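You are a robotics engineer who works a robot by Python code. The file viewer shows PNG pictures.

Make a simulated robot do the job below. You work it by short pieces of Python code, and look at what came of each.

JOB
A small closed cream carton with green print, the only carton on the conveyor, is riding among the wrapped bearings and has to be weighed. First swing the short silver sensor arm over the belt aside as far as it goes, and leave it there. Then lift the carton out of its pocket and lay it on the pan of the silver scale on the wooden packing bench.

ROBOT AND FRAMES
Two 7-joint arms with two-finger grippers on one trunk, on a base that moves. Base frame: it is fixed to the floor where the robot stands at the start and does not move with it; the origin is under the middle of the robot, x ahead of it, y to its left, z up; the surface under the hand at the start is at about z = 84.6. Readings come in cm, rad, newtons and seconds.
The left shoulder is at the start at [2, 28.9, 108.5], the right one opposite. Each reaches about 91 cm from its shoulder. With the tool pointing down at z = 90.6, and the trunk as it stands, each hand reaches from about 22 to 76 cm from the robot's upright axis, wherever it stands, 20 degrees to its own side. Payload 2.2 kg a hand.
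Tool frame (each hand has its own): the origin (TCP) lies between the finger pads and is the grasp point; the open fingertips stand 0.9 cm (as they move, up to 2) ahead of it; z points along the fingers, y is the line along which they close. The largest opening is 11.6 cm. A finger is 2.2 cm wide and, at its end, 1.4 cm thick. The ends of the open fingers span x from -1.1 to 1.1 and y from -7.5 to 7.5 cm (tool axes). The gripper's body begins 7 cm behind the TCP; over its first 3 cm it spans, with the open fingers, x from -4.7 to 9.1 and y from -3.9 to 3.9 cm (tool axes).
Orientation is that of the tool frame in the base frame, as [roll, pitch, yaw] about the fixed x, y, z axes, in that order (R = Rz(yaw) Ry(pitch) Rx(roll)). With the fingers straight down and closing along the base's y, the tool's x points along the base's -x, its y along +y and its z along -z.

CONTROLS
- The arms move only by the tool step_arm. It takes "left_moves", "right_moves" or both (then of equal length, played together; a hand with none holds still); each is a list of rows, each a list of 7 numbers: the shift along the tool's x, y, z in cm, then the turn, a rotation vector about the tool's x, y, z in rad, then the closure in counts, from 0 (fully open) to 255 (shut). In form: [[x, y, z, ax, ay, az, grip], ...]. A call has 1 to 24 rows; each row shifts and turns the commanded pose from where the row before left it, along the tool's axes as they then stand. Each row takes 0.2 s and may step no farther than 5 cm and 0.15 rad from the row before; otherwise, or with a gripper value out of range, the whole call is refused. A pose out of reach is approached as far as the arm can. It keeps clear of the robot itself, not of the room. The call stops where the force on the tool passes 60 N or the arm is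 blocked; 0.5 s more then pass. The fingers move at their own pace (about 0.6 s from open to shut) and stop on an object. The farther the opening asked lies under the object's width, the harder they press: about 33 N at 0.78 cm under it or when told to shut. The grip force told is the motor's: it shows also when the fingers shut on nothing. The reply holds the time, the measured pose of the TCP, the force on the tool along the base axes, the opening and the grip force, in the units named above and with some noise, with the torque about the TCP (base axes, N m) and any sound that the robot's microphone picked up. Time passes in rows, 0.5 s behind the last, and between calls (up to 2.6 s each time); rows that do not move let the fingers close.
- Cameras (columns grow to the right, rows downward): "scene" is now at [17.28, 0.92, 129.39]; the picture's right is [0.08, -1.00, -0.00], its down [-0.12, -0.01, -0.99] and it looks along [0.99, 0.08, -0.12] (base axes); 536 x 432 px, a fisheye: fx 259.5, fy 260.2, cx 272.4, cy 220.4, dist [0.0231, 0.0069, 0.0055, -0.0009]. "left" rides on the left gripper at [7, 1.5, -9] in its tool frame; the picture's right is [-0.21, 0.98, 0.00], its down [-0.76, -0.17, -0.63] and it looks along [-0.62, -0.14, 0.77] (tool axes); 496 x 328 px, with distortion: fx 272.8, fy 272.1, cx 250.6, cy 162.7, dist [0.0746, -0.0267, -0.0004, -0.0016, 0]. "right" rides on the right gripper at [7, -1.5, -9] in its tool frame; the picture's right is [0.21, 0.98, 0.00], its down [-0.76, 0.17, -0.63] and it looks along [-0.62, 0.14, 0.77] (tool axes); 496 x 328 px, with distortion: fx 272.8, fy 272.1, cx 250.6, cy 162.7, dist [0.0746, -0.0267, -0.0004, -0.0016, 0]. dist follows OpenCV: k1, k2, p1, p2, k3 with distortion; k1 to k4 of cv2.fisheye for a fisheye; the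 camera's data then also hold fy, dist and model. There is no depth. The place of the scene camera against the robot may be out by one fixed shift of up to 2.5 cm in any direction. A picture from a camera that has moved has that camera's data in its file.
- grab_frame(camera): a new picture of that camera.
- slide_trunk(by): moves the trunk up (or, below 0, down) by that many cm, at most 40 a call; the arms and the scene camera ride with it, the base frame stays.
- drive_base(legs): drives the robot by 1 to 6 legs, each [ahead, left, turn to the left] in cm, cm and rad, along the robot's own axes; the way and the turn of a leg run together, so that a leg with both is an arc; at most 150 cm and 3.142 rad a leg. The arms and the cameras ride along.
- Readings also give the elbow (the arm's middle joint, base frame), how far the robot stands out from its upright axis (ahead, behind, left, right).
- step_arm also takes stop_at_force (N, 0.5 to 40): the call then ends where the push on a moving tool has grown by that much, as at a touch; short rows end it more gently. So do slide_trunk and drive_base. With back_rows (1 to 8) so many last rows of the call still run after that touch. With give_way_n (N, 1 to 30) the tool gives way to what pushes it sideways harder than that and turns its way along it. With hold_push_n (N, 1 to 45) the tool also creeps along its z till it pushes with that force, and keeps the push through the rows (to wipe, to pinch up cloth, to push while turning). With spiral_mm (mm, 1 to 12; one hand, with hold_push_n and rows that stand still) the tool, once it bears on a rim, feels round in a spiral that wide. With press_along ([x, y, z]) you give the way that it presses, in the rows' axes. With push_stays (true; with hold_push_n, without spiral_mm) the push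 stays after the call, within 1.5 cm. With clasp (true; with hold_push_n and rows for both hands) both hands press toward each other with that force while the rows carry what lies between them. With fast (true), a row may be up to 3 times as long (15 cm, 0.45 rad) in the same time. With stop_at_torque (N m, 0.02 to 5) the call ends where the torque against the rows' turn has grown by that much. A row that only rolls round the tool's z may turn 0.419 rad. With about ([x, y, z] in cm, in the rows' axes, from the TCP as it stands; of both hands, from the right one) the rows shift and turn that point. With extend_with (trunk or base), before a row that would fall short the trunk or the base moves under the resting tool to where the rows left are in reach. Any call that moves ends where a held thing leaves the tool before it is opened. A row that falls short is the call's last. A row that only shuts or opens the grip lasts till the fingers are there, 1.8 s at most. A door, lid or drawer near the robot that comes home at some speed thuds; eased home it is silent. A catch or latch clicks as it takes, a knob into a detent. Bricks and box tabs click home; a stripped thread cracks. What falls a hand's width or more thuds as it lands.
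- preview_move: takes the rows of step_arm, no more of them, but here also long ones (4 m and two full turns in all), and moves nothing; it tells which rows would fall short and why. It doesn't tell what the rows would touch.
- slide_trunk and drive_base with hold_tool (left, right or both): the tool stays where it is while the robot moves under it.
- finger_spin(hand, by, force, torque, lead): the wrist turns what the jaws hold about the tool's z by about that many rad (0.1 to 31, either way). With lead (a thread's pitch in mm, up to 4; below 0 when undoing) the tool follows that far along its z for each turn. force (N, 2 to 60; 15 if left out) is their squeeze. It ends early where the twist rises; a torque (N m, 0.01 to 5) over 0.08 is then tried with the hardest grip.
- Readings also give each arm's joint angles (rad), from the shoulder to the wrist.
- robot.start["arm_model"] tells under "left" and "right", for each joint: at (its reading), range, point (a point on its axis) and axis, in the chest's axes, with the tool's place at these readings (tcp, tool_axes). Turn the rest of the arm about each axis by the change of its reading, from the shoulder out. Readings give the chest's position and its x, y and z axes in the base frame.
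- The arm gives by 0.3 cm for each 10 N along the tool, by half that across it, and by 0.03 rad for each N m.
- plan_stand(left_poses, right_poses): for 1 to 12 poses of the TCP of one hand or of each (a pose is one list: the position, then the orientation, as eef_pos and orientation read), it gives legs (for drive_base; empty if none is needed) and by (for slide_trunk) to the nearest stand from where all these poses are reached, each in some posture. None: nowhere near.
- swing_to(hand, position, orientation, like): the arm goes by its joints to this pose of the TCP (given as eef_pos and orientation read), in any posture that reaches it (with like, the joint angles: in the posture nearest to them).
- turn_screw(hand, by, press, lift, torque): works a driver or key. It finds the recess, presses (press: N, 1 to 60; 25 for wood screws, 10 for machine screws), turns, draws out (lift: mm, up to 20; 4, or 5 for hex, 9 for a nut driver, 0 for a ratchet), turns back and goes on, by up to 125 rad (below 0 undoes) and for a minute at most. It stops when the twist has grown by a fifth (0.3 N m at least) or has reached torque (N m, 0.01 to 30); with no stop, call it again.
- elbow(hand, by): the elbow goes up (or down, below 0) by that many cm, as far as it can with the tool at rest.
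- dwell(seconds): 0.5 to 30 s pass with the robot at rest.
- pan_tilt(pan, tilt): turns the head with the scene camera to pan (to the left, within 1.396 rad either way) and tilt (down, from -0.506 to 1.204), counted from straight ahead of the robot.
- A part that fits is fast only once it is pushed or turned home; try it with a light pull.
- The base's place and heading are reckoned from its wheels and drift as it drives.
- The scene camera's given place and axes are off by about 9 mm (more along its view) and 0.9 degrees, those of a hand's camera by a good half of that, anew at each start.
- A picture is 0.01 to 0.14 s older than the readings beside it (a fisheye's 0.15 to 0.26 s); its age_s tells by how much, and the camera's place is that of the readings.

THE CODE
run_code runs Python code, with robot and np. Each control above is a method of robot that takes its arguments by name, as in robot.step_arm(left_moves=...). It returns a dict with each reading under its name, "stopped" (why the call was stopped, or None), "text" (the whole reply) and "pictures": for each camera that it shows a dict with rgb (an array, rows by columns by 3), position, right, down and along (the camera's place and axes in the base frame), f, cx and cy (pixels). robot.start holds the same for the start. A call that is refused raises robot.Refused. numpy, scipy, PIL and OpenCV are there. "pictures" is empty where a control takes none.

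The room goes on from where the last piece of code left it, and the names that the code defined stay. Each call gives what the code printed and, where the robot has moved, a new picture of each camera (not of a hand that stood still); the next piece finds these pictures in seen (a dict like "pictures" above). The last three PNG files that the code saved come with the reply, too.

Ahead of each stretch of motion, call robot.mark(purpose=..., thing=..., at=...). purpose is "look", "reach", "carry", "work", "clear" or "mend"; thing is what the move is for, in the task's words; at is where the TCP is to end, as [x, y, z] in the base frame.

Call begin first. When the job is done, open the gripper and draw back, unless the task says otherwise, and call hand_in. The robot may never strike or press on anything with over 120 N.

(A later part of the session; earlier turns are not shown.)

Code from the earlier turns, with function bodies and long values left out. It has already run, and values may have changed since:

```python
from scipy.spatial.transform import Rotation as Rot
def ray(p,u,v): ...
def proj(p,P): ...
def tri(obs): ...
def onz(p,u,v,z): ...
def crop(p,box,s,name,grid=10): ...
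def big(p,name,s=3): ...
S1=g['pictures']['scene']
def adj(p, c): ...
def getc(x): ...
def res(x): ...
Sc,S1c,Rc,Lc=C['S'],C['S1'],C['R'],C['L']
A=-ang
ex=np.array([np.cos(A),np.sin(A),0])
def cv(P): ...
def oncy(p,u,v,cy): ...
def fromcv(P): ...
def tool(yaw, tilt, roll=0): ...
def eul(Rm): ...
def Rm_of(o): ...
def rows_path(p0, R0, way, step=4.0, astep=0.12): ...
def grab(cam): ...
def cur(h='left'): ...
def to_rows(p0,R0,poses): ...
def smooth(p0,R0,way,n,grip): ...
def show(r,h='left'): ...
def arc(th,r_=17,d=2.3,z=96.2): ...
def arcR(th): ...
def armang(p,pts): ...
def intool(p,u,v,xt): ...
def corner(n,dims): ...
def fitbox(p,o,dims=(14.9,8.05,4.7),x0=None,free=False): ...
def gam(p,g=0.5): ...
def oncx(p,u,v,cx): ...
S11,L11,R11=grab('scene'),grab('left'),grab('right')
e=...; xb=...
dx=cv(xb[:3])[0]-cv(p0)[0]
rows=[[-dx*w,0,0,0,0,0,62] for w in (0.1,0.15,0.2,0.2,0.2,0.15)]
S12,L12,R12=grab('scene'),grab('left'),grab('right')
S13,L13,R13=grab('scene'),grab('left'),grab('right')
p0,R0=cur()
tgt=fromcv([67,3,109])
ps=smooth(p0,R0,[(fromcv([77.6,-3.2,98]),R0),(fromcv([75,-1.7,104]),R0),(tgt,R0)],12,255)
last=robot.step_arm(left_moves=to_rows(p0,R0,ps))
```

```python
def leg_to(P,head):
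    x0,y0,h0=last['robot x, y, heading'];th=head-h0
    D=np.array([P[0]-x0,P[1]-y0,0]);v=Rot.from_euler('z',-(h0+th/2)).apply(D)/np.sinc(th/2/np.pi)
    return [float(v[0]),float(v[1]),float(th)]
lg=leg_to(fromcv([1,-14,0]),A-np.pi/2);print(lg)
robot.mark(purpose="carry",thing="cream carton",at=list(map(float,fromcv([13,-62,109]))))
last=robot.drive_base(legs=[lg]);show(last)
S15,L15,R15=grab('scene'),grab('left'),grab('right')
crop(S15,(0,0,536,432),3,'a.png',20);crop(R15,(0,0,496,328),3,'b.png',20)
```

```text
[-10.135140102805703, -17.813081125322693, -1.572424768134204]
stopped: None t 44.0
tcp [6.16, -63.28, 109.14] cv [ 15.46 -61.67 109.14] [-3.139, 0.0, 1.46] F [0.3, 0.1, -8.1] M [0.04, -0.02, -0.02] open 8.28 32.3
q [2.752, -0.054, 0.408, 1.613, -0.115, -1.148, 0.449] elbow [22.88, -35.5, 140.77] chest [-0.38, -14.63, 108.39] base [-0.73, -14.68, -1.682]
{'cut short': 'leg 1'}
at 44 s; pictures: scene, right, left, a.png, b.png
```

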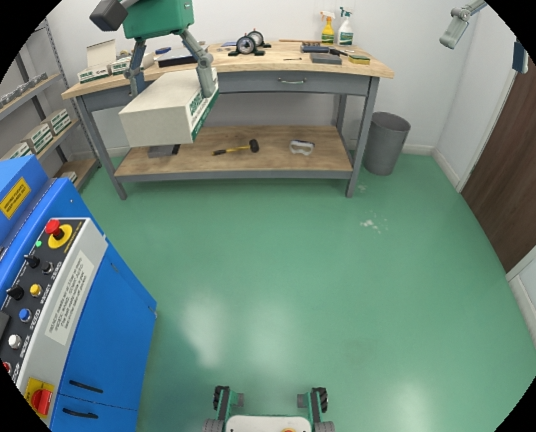

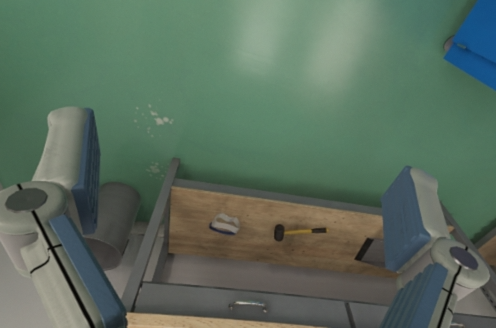

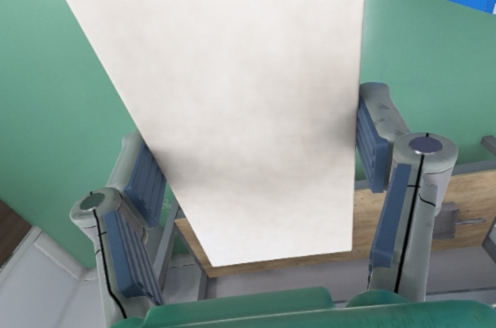

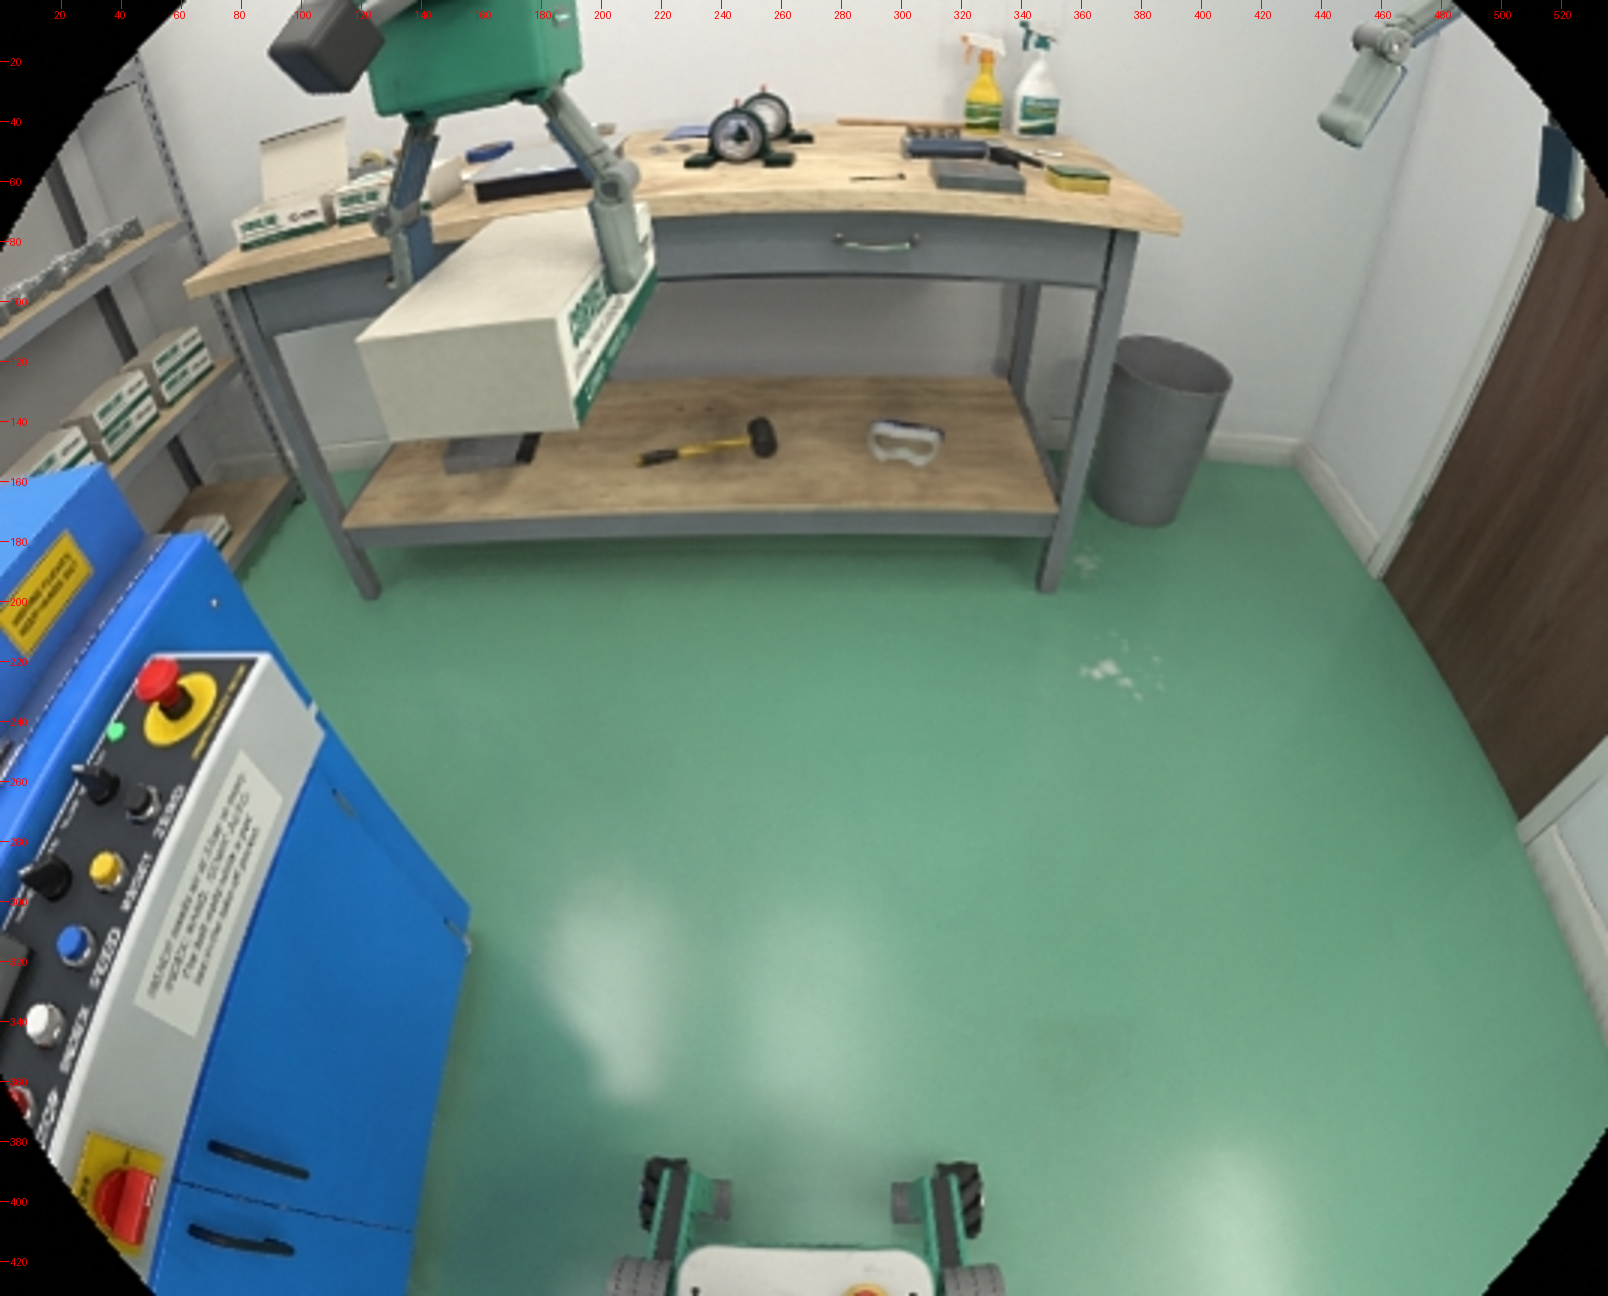

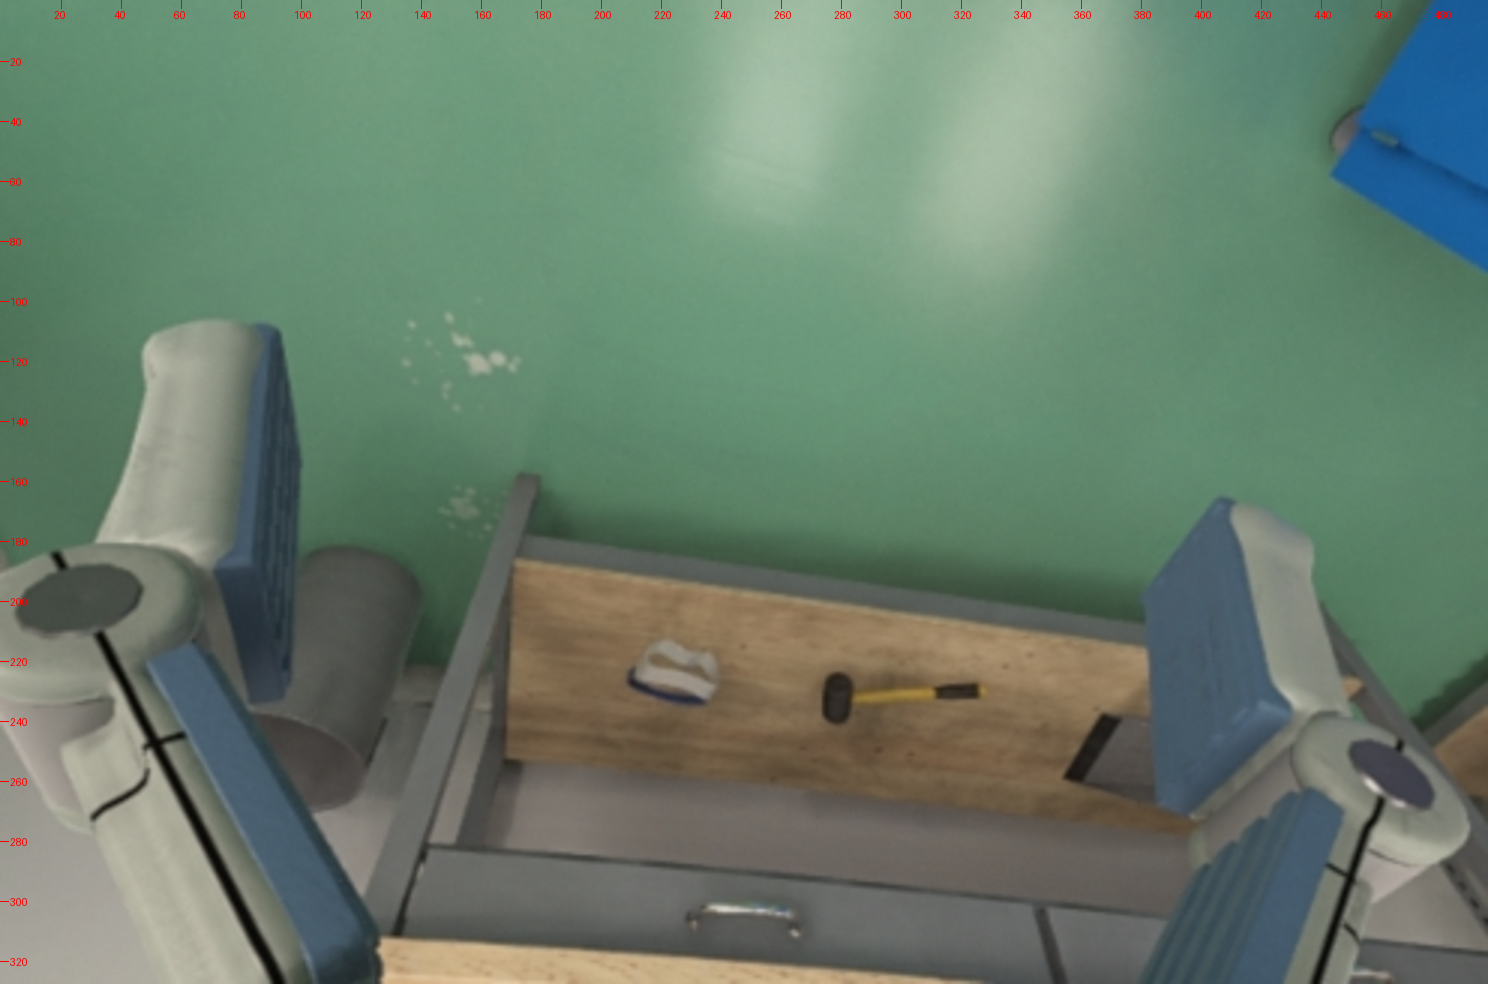

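```python
print(last['text'])
print('legs',cv(onz(S15,123,199,0)),cv(onz(S15,349,197,0)))
for z in (88,90,92): print(z,[cv(onz(S15,u,v,z)) for u,v in [(61,94),(393,72),(158,67)]])
print('machine corner',cv(onz(S15,156,303,4)),cv(onz(S15,67,178,85)),cv(onz(S15,89,217.5,83.6)))
crop(S15,(100,20,260,100),9,'a.png',10)
```

```text
t: 44.0
left_eef_pos: [6.16, -63.28, 109.14]
left_orientation: [-3.139, 0.0, 1.46]
left_ft_force: [0.3, 0.1, -8.1]
left_moment: [0.04, -0.02, -0.02]
left_opening: 8.28
left_gripper_force: 32.3
left_joint angles: [2.752, -0.054, 0.408, 1.613, -0.115, -1.148, 0.449]
left_elbow: [22.88, -35.5, 140.77]
right_eef_pos: [-35.46, -58.41, 116.92]
right_orientation: [3.14, -0.001, 1.455]
right_ft_force: [0.4, 0.6, -0.2]
right_moment: [-0.01, 0.0, 0.0]
right_opening: 11.44
right_gripper_force: 0.1
right_joint angles: [2.889, 0.016, -0.003, 1.553, -0.016, -1.333, -0.003]
right_elbow: [-31.44, -25.03, 142.73]
trunk travel left (down, up): [-22.8, 26.2]
robot x, y, heading: [-0.73, -14.68, -1.682]
stands out: [53.3, 30.1, 34.8, 37.2]
chest position: [-0.38, -14.63, 108.39]
chest axes: [[-0.1155, -0.9933, -0.0043], [0.9933, -0.1155, 0.0005], [-0.001, -0.0042, 1.0]]
head pan, tilt: [0.0, 0.801]
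cut short: leg 1
legs [ 121.02 -154.39   -0.  ] [ -46.12 -162.06    0.  ]
88 [array([ 133.82, -153.53,   88.  ]), array([ -55.86, -165.09,   88.  ]), array([  72.11, -170.41,   88.  ])]
90 [array([ 125.24, -145.45,   90.  ]), array([ -52.18, -156.26,   90.  ]), array([  67.53, -161.24,   90.  ])]
92 [array([ 116.67, -137.37,   92.  ]), array([ -48.49, -147.44,   92.  ]), array([  62.94, -152.07,   92.  ])]
machine corner [ 62.08 -75.04   4.  ] [ 59.97 -72.84  85.  ] [ 43.48 -59.9   83.6 ]
at 44 s; pictures: a.png
```

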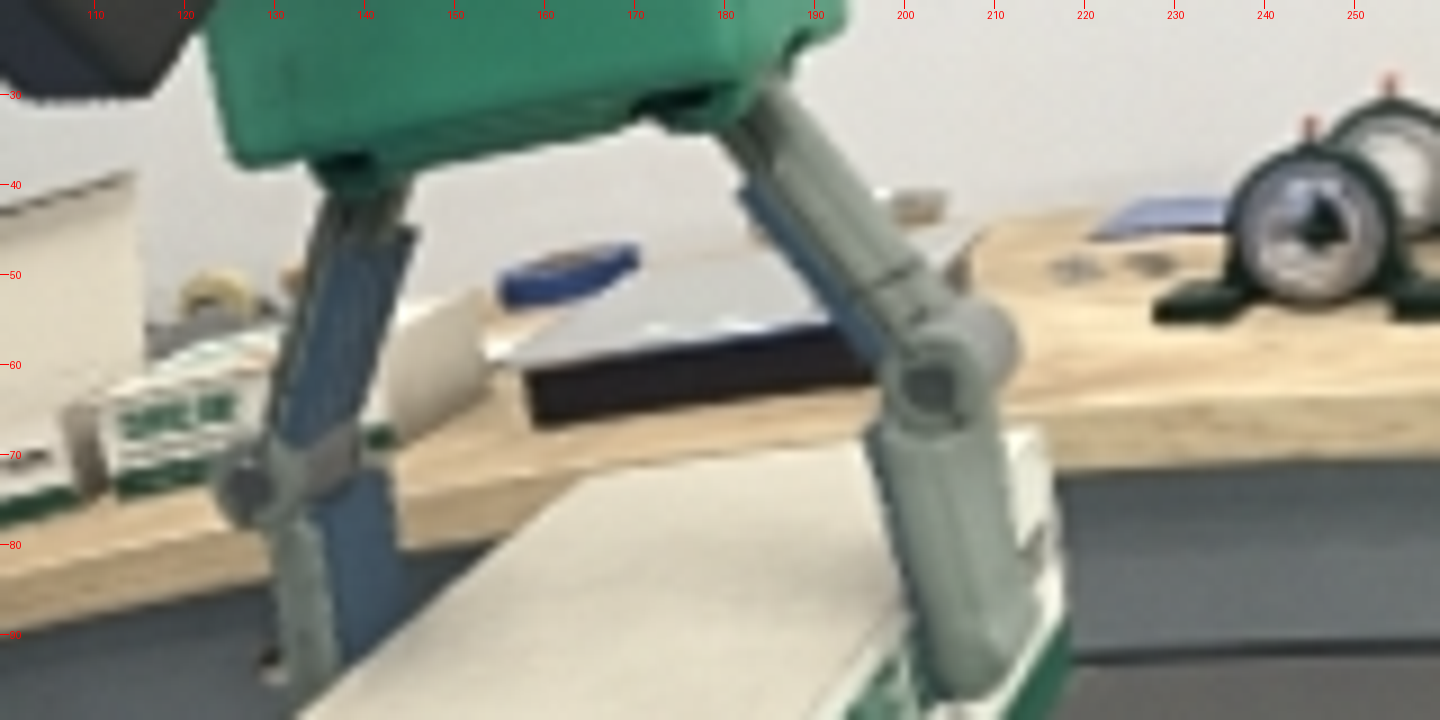

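```python
print('leg R by hand cam',cv(onz(R15,175,157,0)),cv(tri([(R15,175,157),(S15,349,197)])[0]))
print('handle',cv(tri([(R15,247.5,302),(S15,292,81)])[0]))
for z in (89,90,91): print(z,'edge',cv(onz(R15,130,312,z-4)),cv(onz(S15,340,75,z-4)),'bearing',cv(onz(S15,228,55,z)),cv(onz(S15,264,55,z)),'pan',[cv(onz(S15,u,v,z+5)) for u,v in [(153,60),(170,50),(208,44.5)]])
```

```text
leg R by hand cam [ -45.56 -161.01    0.  ] [ -45.1  -158.86    2.72]
handle [  -2.71 -157.54   79.19]
89 edge [ -42.25 -158.51   85.  ] [ -25.44 -155.65   85.  ] bearing [  33.04 -179.59   89.  ] [  12.63 -176.54   89.  ] pan [array([  70.37, -162.68,   94.  ]), array([  70.86, -188.37,   94.  ]), array([  47.67, -192.81,   94.  ])]
90 edge [ -41.91 -156.01   86.  ] [ -24.66 -151.91   86.  ] bearing [  31.97 -174.54   90.  ] [  12.26 -171.6    90.  ] pan [array([  67.59, -157.31,   95.  ]), array([  68.06, -181.97,   95.  ]), array([  45.8 , -186.22,   95.  ])]
91 edge [ -41.56 -153.5    87.  ] [ -23.87 -148.17   87.  ] bearing [  30.9  -169.49   91.  ] [  11.87 -166.65   91.  ] pan [array([  64.81, -151.93,   96.  ]), array([  65.27, -175.56,   96.  ]), array([  43.93, -179.63,   96.  ])]
at 44 s; pictures: none, as the robot has not moved
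```

```python
lg=leg_to(fromcv([25.5,-117.5,0]),-1.674);print(lg)
robot.mark(purpose="carry",thing="cream carton",at=list(map(float,fromcv([39.7,-165,109]))))
last=robot.drive_base(legs=[lg]);show(last)
S16,L16,R16=grab('scene'),grab('left'),grab('right')
crop(S16,(0,0,536,432),3,'a.png',20);crop(R16,(0,0,496,328),3,'b.png',20);crop(L16,(0,0,496,328),3,'c.png',20)
```

```text
[103.78167125669499, 19.76723038176087, 0.008000000000000007]
stopped: None t 49.6
tcp [14.61, -168.78, 109.11] cv [  39.44 -164.76  109.11] [3.141, 0.0, 1.467] F [0.2, -0.7, -6.9] M [0.07, -0.01, -0.02] open 8.28 32.5
q [2.754, -0.056, 0.408, 1.613, -0.115, -1.148, 0.449] elbow [31.16, -140.58, 140.97] chest [7.6, -120.29, 108.37] base [7.67, -120.18, -1.679]
{}
at 50 s; pictures: scene, right, left, a.png, b.png, c.png
```

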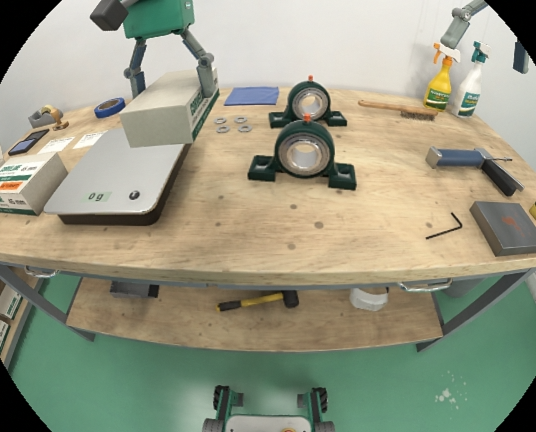

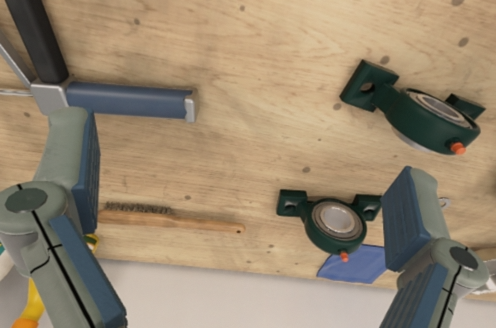

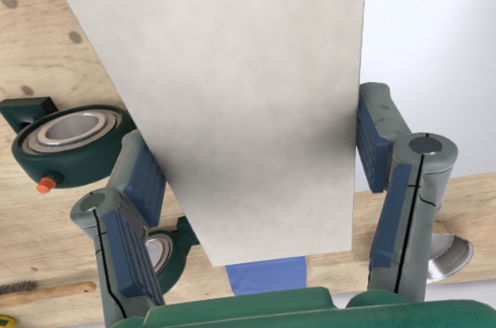

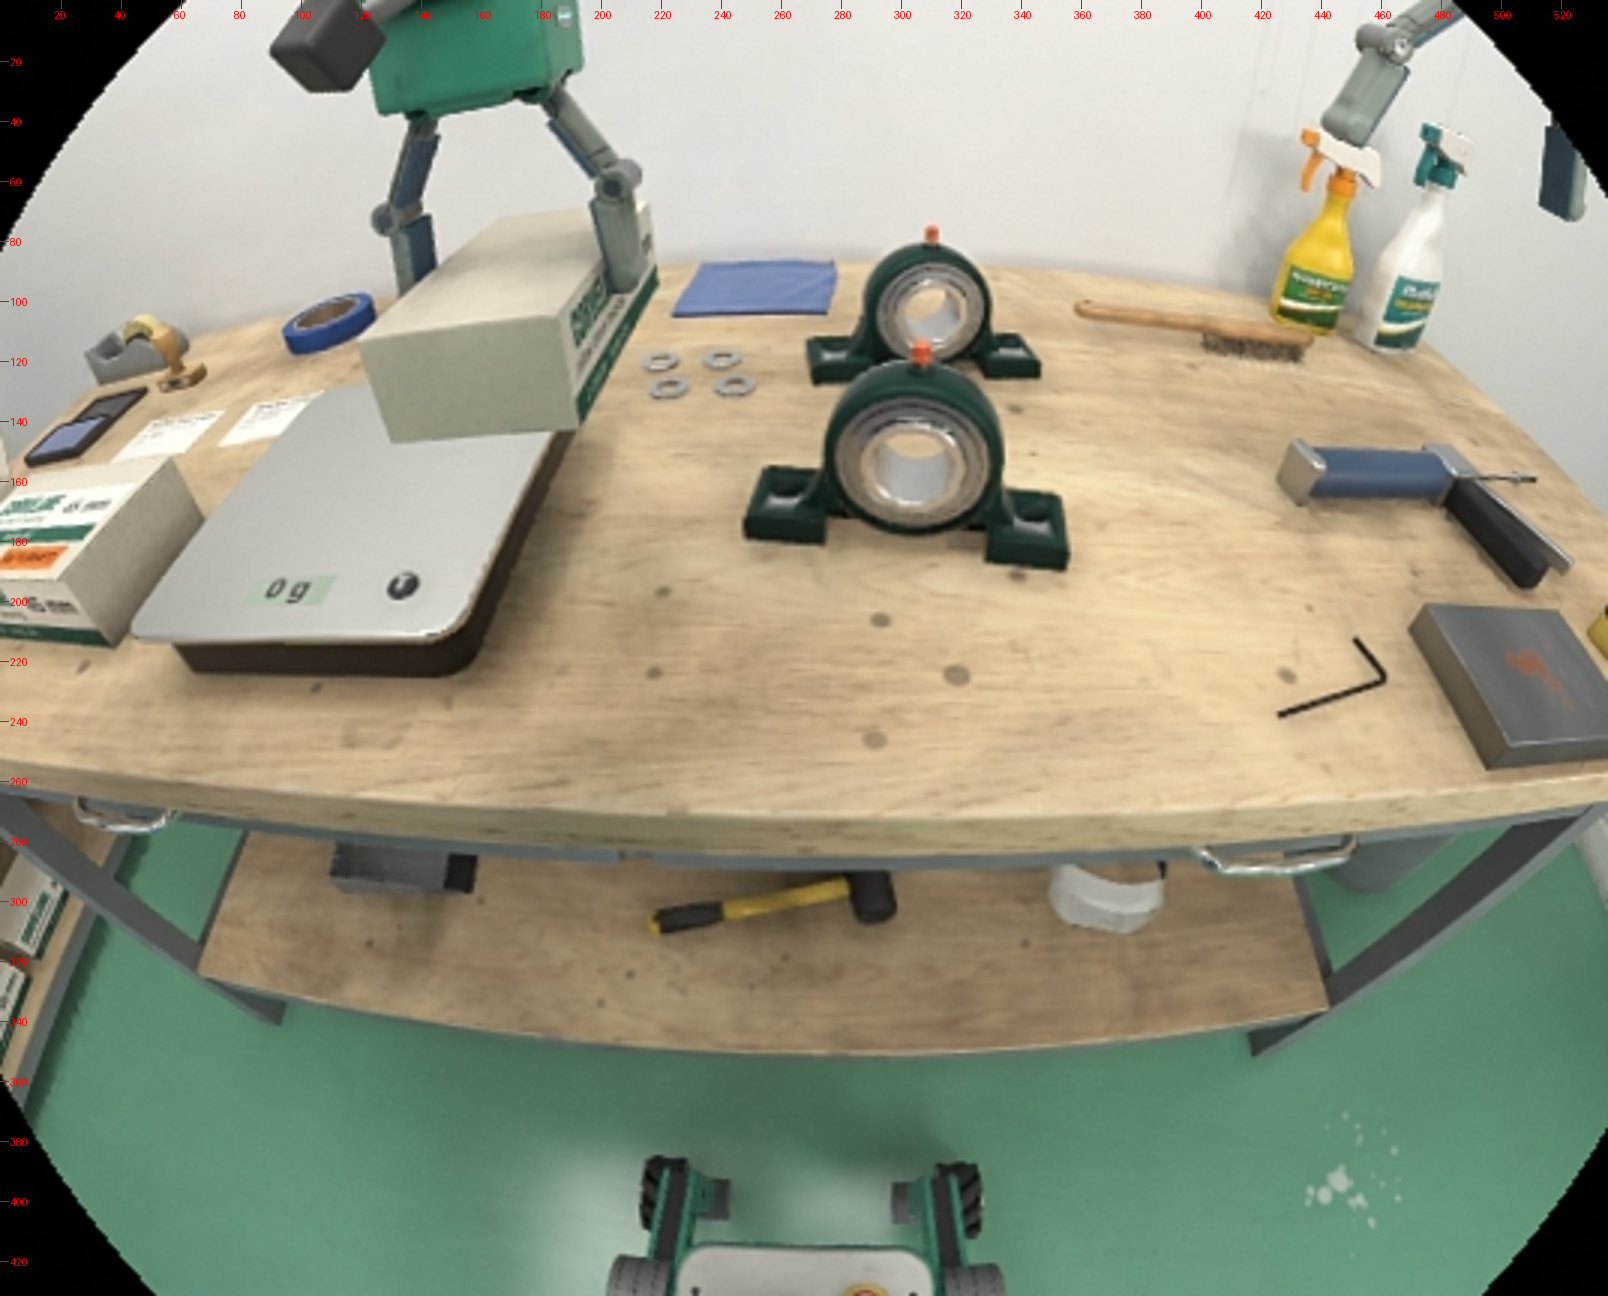

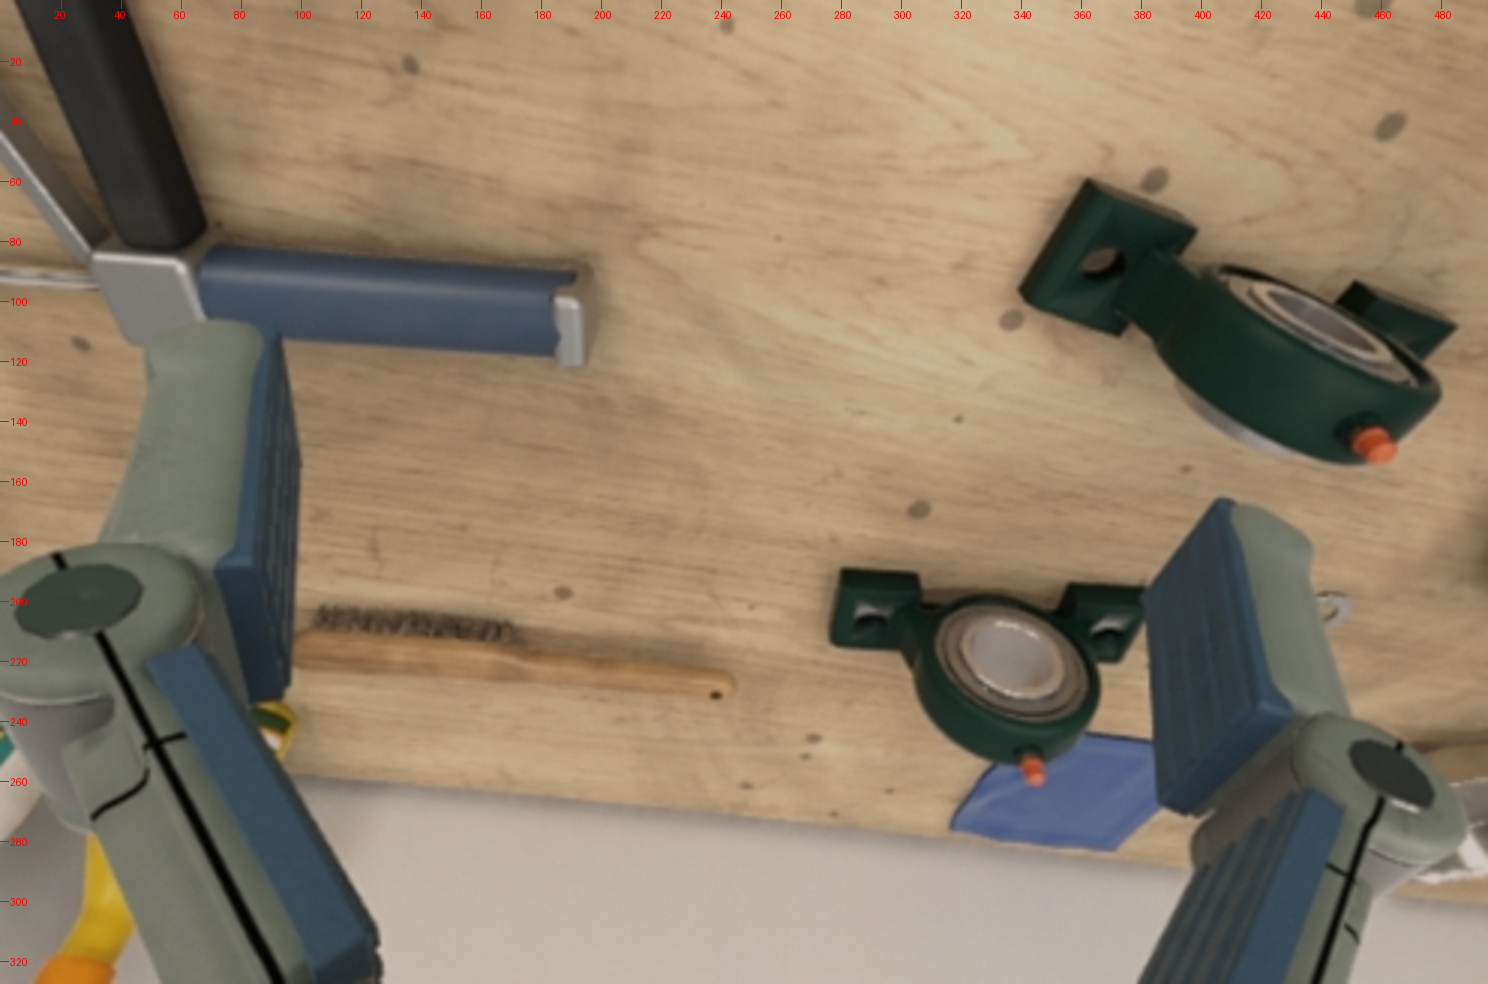

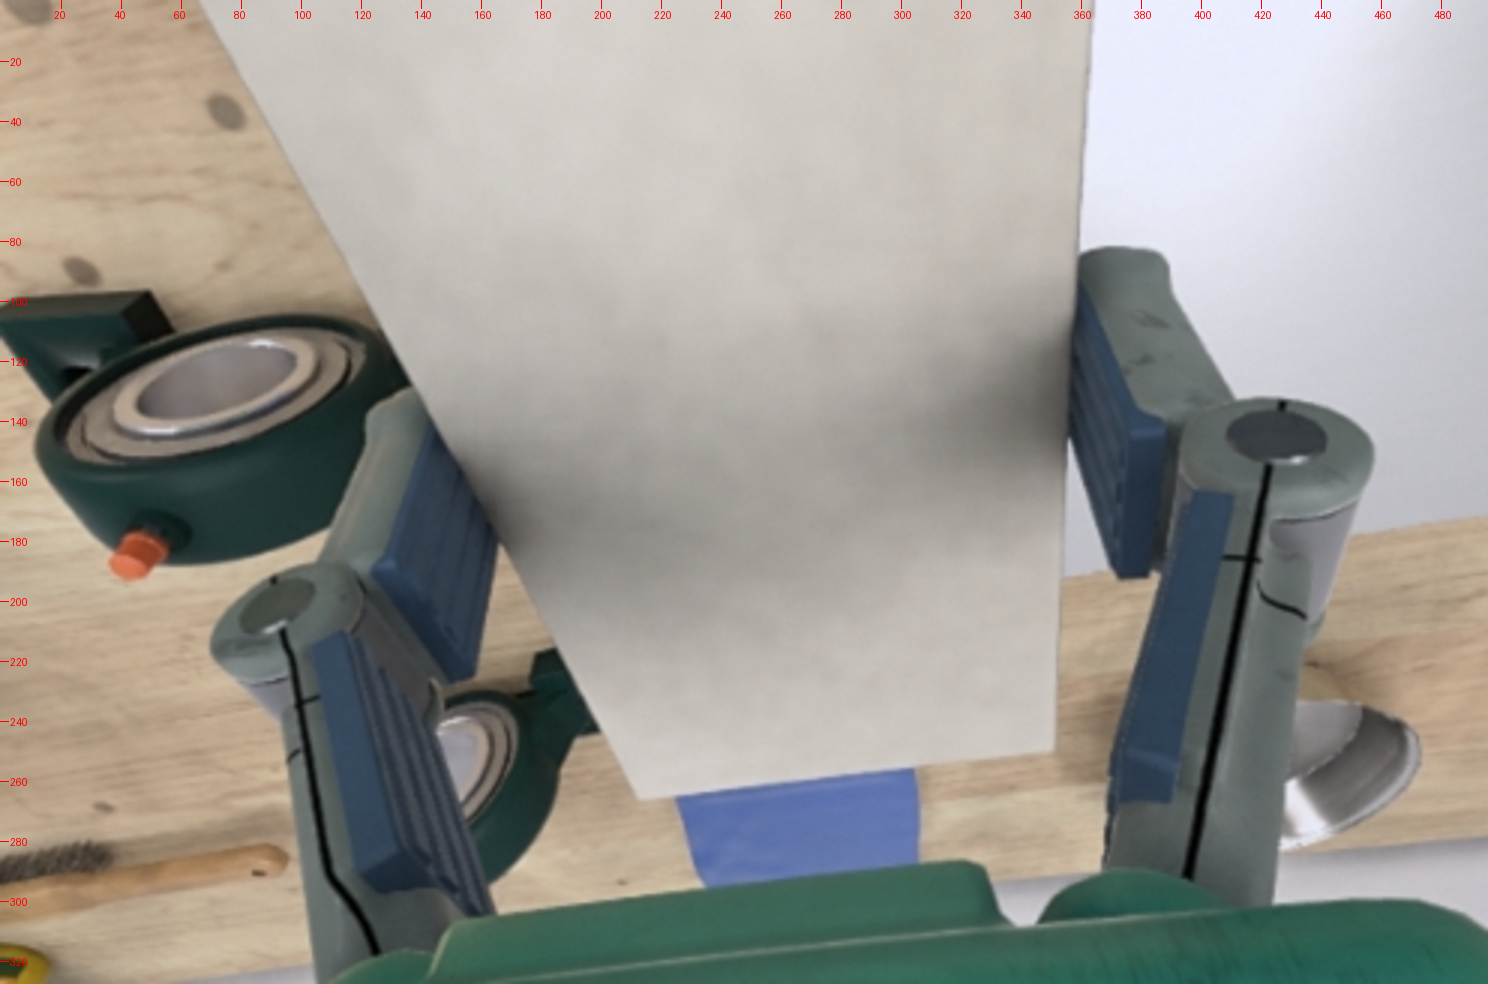

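```python
bx,by,bh=last['robot x, y, heading'];Rb=Rot.from_euler('z',bh)
def rb(P): return Rb.inv().apply(np.array(P)-[bx,by,0]).round(2)
def fromrb(P): return Rb.apply(P)+[bx,by,0]
for nm,o in {'knot1':[(S16,292.7,206.3),(R16,462.7,41.7),(L16,74.7,36.7)],'knot2':[(S16,338.3,191.5),(R16,384,59.5),(L16,26.7,89.7)],'nipple':[(S16,306,113.5),(R16,459.5,149),(L16,42.5,187.5)],'hole':[(S16,361,102),(R16,238,231),(L16,85.7,290.5)],'cloth':[(S16,223,104.7),(L16,304,256)]}.items():
    X,e=tri(o);print(nm,rb(X),e, rb(tri(o[1:])[0]) if len(o)>2 else '', (proj(S16,tri(o[1:])[0])[0]-o[0][1:]).round(1) if len(o)>2 else '')
print('base bottom',[rb(onz(S16,u,v,89)) for u,v in [(66,224),(100,225),(145,225),(158,217),(190,147)]])
for z in (92,93,94):
    print(z,'front',[rb(onz(S16,u,v,z))[:2] for u,v in [(55,211),(135,212)]],'right',[rb(onz(S16,u,v,z))[:2] for u,v in [(156,200),(182,145)]],'left',[rb(onz(S16,u,v,z))[:2] for u,v in [(47,202),(103,133)]],'button',rb(onz(S16,133.5,194.7,z))[:2],'disp',rb(onz(S16,99,191,z))[:2],'back',[rb(onz(L16,u,v,z))[:2] for u,v in [(356,192),(494,171)]],rb(onz(S16,118,128.5,z))[:2])
crop(S16,(30,110,210,240),8,'a.png',10)
```

```text
knot1 [44.74 -3.9  89.75] [0.55, 0.34, 0.4] [44.88 -3.99 90.3 ] [ 1.2 -6.3]
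knot2 [ 48.55 -12.05  89.78] [0.48, 0.32, 0.3] [ 48.64 -12.01  90.24] [-0. -5.]
nipple [ 52.86  -5.8  101.95] [0.15, 0.08, 0.12] [ 52.85  -5.88 102.04] [ 1.1 -1.3]
hole [ 82.13 -24.36  93.99] [0.47, 0.26, 0.28] [ 81.98 -24.3   94.37] [ 0.3 -2.7]
cloth [85.18 14.07 90.8 ] [0.47, 0.47]  
base bottom [array([40.  , 39.26, 89.  ]), array([39.96, 30.27, 89.  ]), array([40.18, 20.69, 89.  ]), array([42.02, 18.83, 89.  ]), array([64.03, 18.71, 89.  ])]
92 front [array([40.58, 40.64]), array([40.27, 21.42])] right [array([43.01, 18.52]), array([60.03, 18.82])] left [array([43.16, 45.25]), array([70.14, 45.78])] button [44.44 23.53] disp [45.77 32.1 ] back [array([69.85, 21.98]), array([69.47, 38.19])] [71.65 41.49]
93 front [array([39.59, 39.09]), array([39.3 , 20.59])] right [array([41.94, 17.79]), array([58.32, 18.08])] left [array([42.08, 43.53]), array([68.05, 44.05])] button [43.31 22.62] disp [44.6  30.88] back [array([68.74, 21.66]), array([68.39, 37.24])] [69.51 39.92]
94 front [array([38.61, 37.55]), array([38.32, 19.76])] right [array([40.87, 17.07]), array([56.61, 17.34])] left [array([40.99, 41.81]), array([65.98, 42.31])] button [42.18 21.7 ] disp [43.41 29.64] back [array([67.64, 21.34]), array([67.29, 36.3 ])] [67.37 38.34]
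at 50 s; pictures: a.png
```

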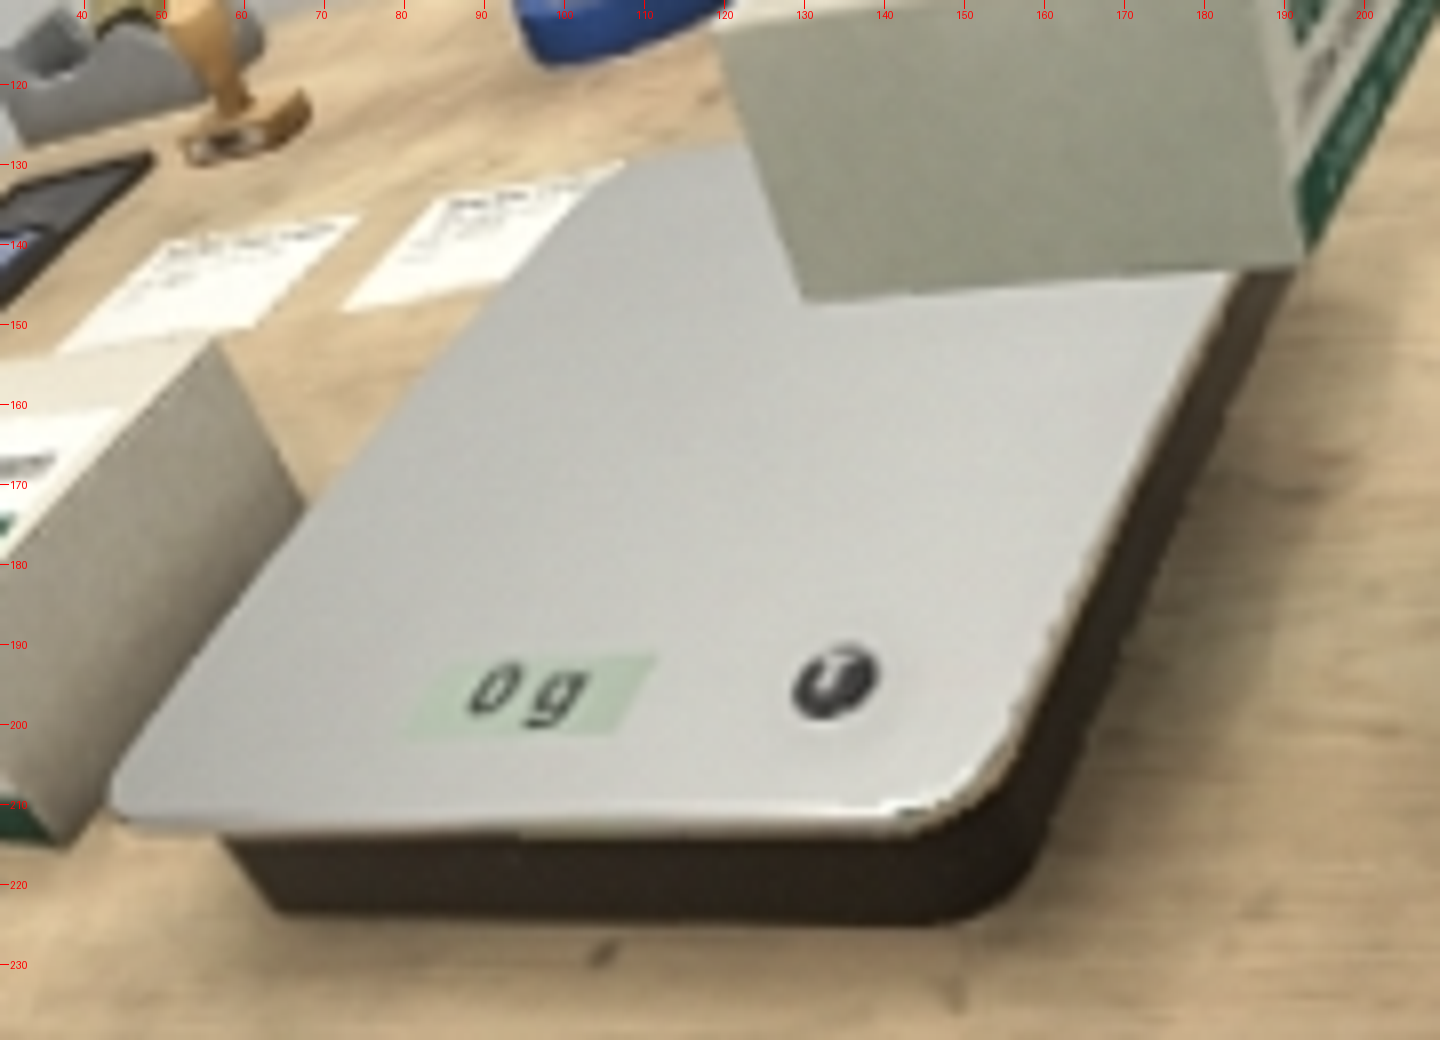

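```python
p0,R0=cur()
over=fromrb([54.3,29.4,101.0])
ps=smooth(p0,R0,[(fromrb([53.4,26.8,105.5]),R0),(over,R0)],11,255)
print(robot.preview_move(left_moves=to_rows(p0,R0,ps+[(over-[0,0,4],R0,255)]))['text'])
robot.mark(purpose="carry",thing="cream carton",at=list(map(float,fromrb([54.3,29.4,98.6]))))
last=robot.step_arm(left_moves=to_rows(p0,R0,ps));show(last)
if not last['stopped']:
    last=robot.step_arm(left_moves=[[0,0,d,0,0,0,255] for d in [0.45]*3+[0.25]*13],stop_at_force=5);show(last)
S17,L17=grab('scene'),grab('left')
crop(S17,(20,60,220,240),7,'a.png',10)
```

```text
every row is in reach
stopped: None t 52.9
tcp [30.88, -177.33, 101.17] cv [  56.8  -170.8   101.17] [-3.14, 0.0, 1.467] F [-0.7, -0.8, -7.7] M [0.06, -0.02, 0.0] open 8.28 32.2
q [2.564, 0.169, 0.178, 1.573, -0.278, -1.026, 0.208] elbow [39.59, -147.58, 136.81] chest [7.65, -120.33, 108.37] base [7.68, -120.15, -1.679]
{"left joints allow a turn about the tool's z of": [3.665, -2.618]}
stopped: stopped in row 5 (left hand): the force on the tool changed by as much as was asked; the commanded pose now lies on the row's line, as far along as the tool got t 54.5
tcp [30.84, -177.46, 99.85] cv [  56.78 -170.94   99.85] [3.141, 0.002, 1.467] F [0.7, -0.3, -6.2] M [-0.13, -0.06, 0.06] open 8.28 32.4
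q [2.543, 0.164, 0.175, 1.58, -0.279, -0.997, 0.209] elbow [39.38, -148.05, 136.48] chest [7.65, -120.29, 108.37] base [7.68, -120.15, -1.679]
{"left joints allow a turn about the tool's z of": [3.665, -2.443], 'stopped in row 5 (left hand)': "the force on the tool changed by as much as was asked; the commanded pose now lies on the row's line, as far along as the tool got"}
at 54 s; pictures: scene, left, a.png
```

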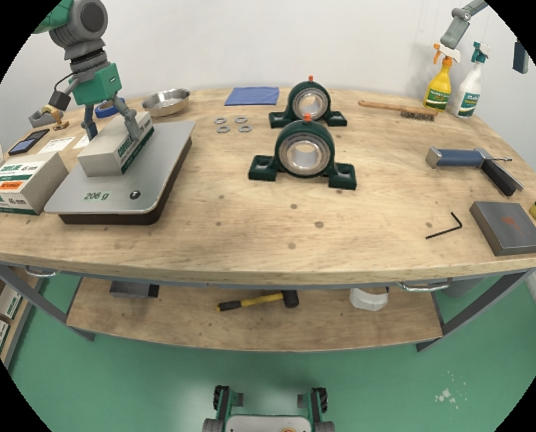

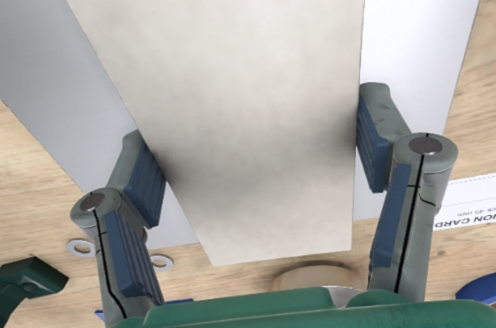

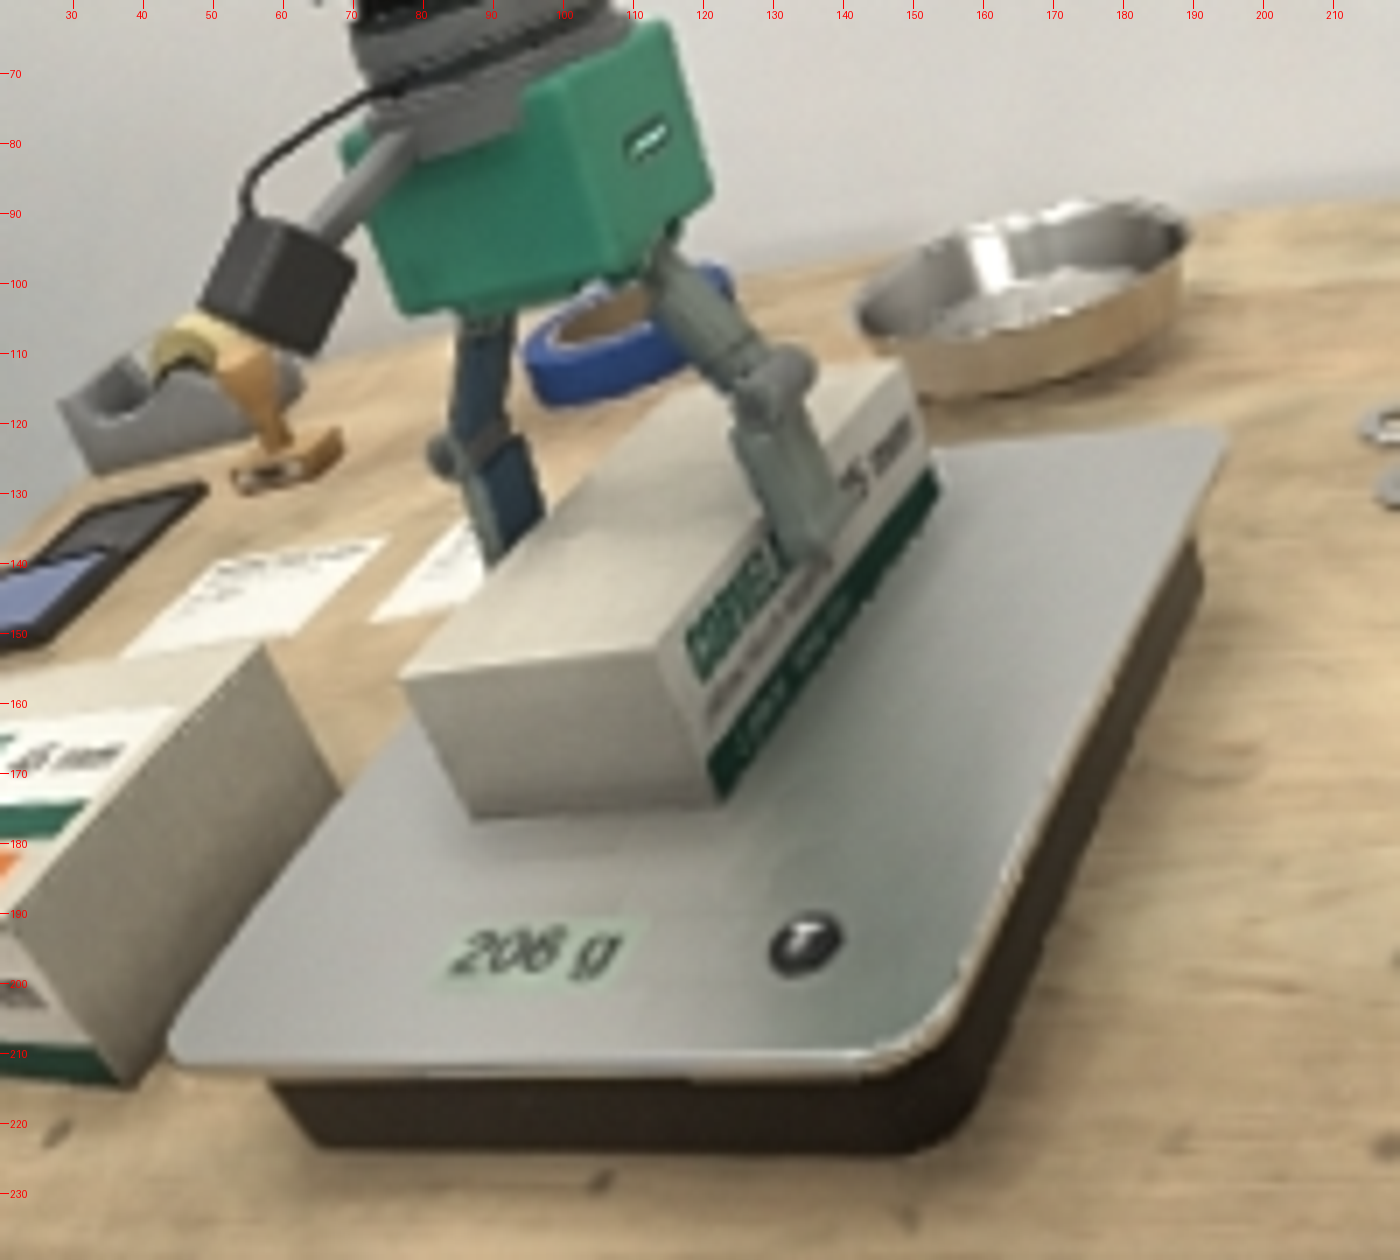

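```python
p0,R0=cur()
robot.mark(purpose="clear",thing="cream carton",at=list(map(float,p0+R0@np.array([9,0,-15]))))
rows=[[0,0,0.2,0,0,0,255],[0,0,0,0,0,0,0]]+[[a,0,-b,0,0,0,0] for a,b in [(0,1),(0,2.3),(0.6,3.2),(1.8,3.2),(2.6,2.8),(2.6,1.9),(1.4,0.8)]]
last=robot.step_arm(left_moves=rows);show(last);print([l for l in last['text'].split('\n') if 'sound' in l])
S18,L18=grab('scene'),grab('left')
crop(S18,(20,60,220,240),6,'a.png',10);big(L18,'b.png',2)
```

```text
stopped: None t 57.6
tcp [31.83, -168.52, 114.76] cv [  56.43 -161.95  114.76] [3.141, 0.0, 1.467] F [0.1, 1.1, -0.6] M [0.02, 0.01, -0.01] open 11.46 0.1
q [2.918, 0.185, 0.175, 1.682, -0.229, -1.271, 0.202] elbow [41.09, -136.64, 142.72] chest [7.63, -120.22, 108.36] base [7.68, -120.15, -1.679]
{"left joints allow a turn about the tool's z of": [3.84, -2.443]}
[]
at 58 s; pictures: scene, left, a.png, b.png
```

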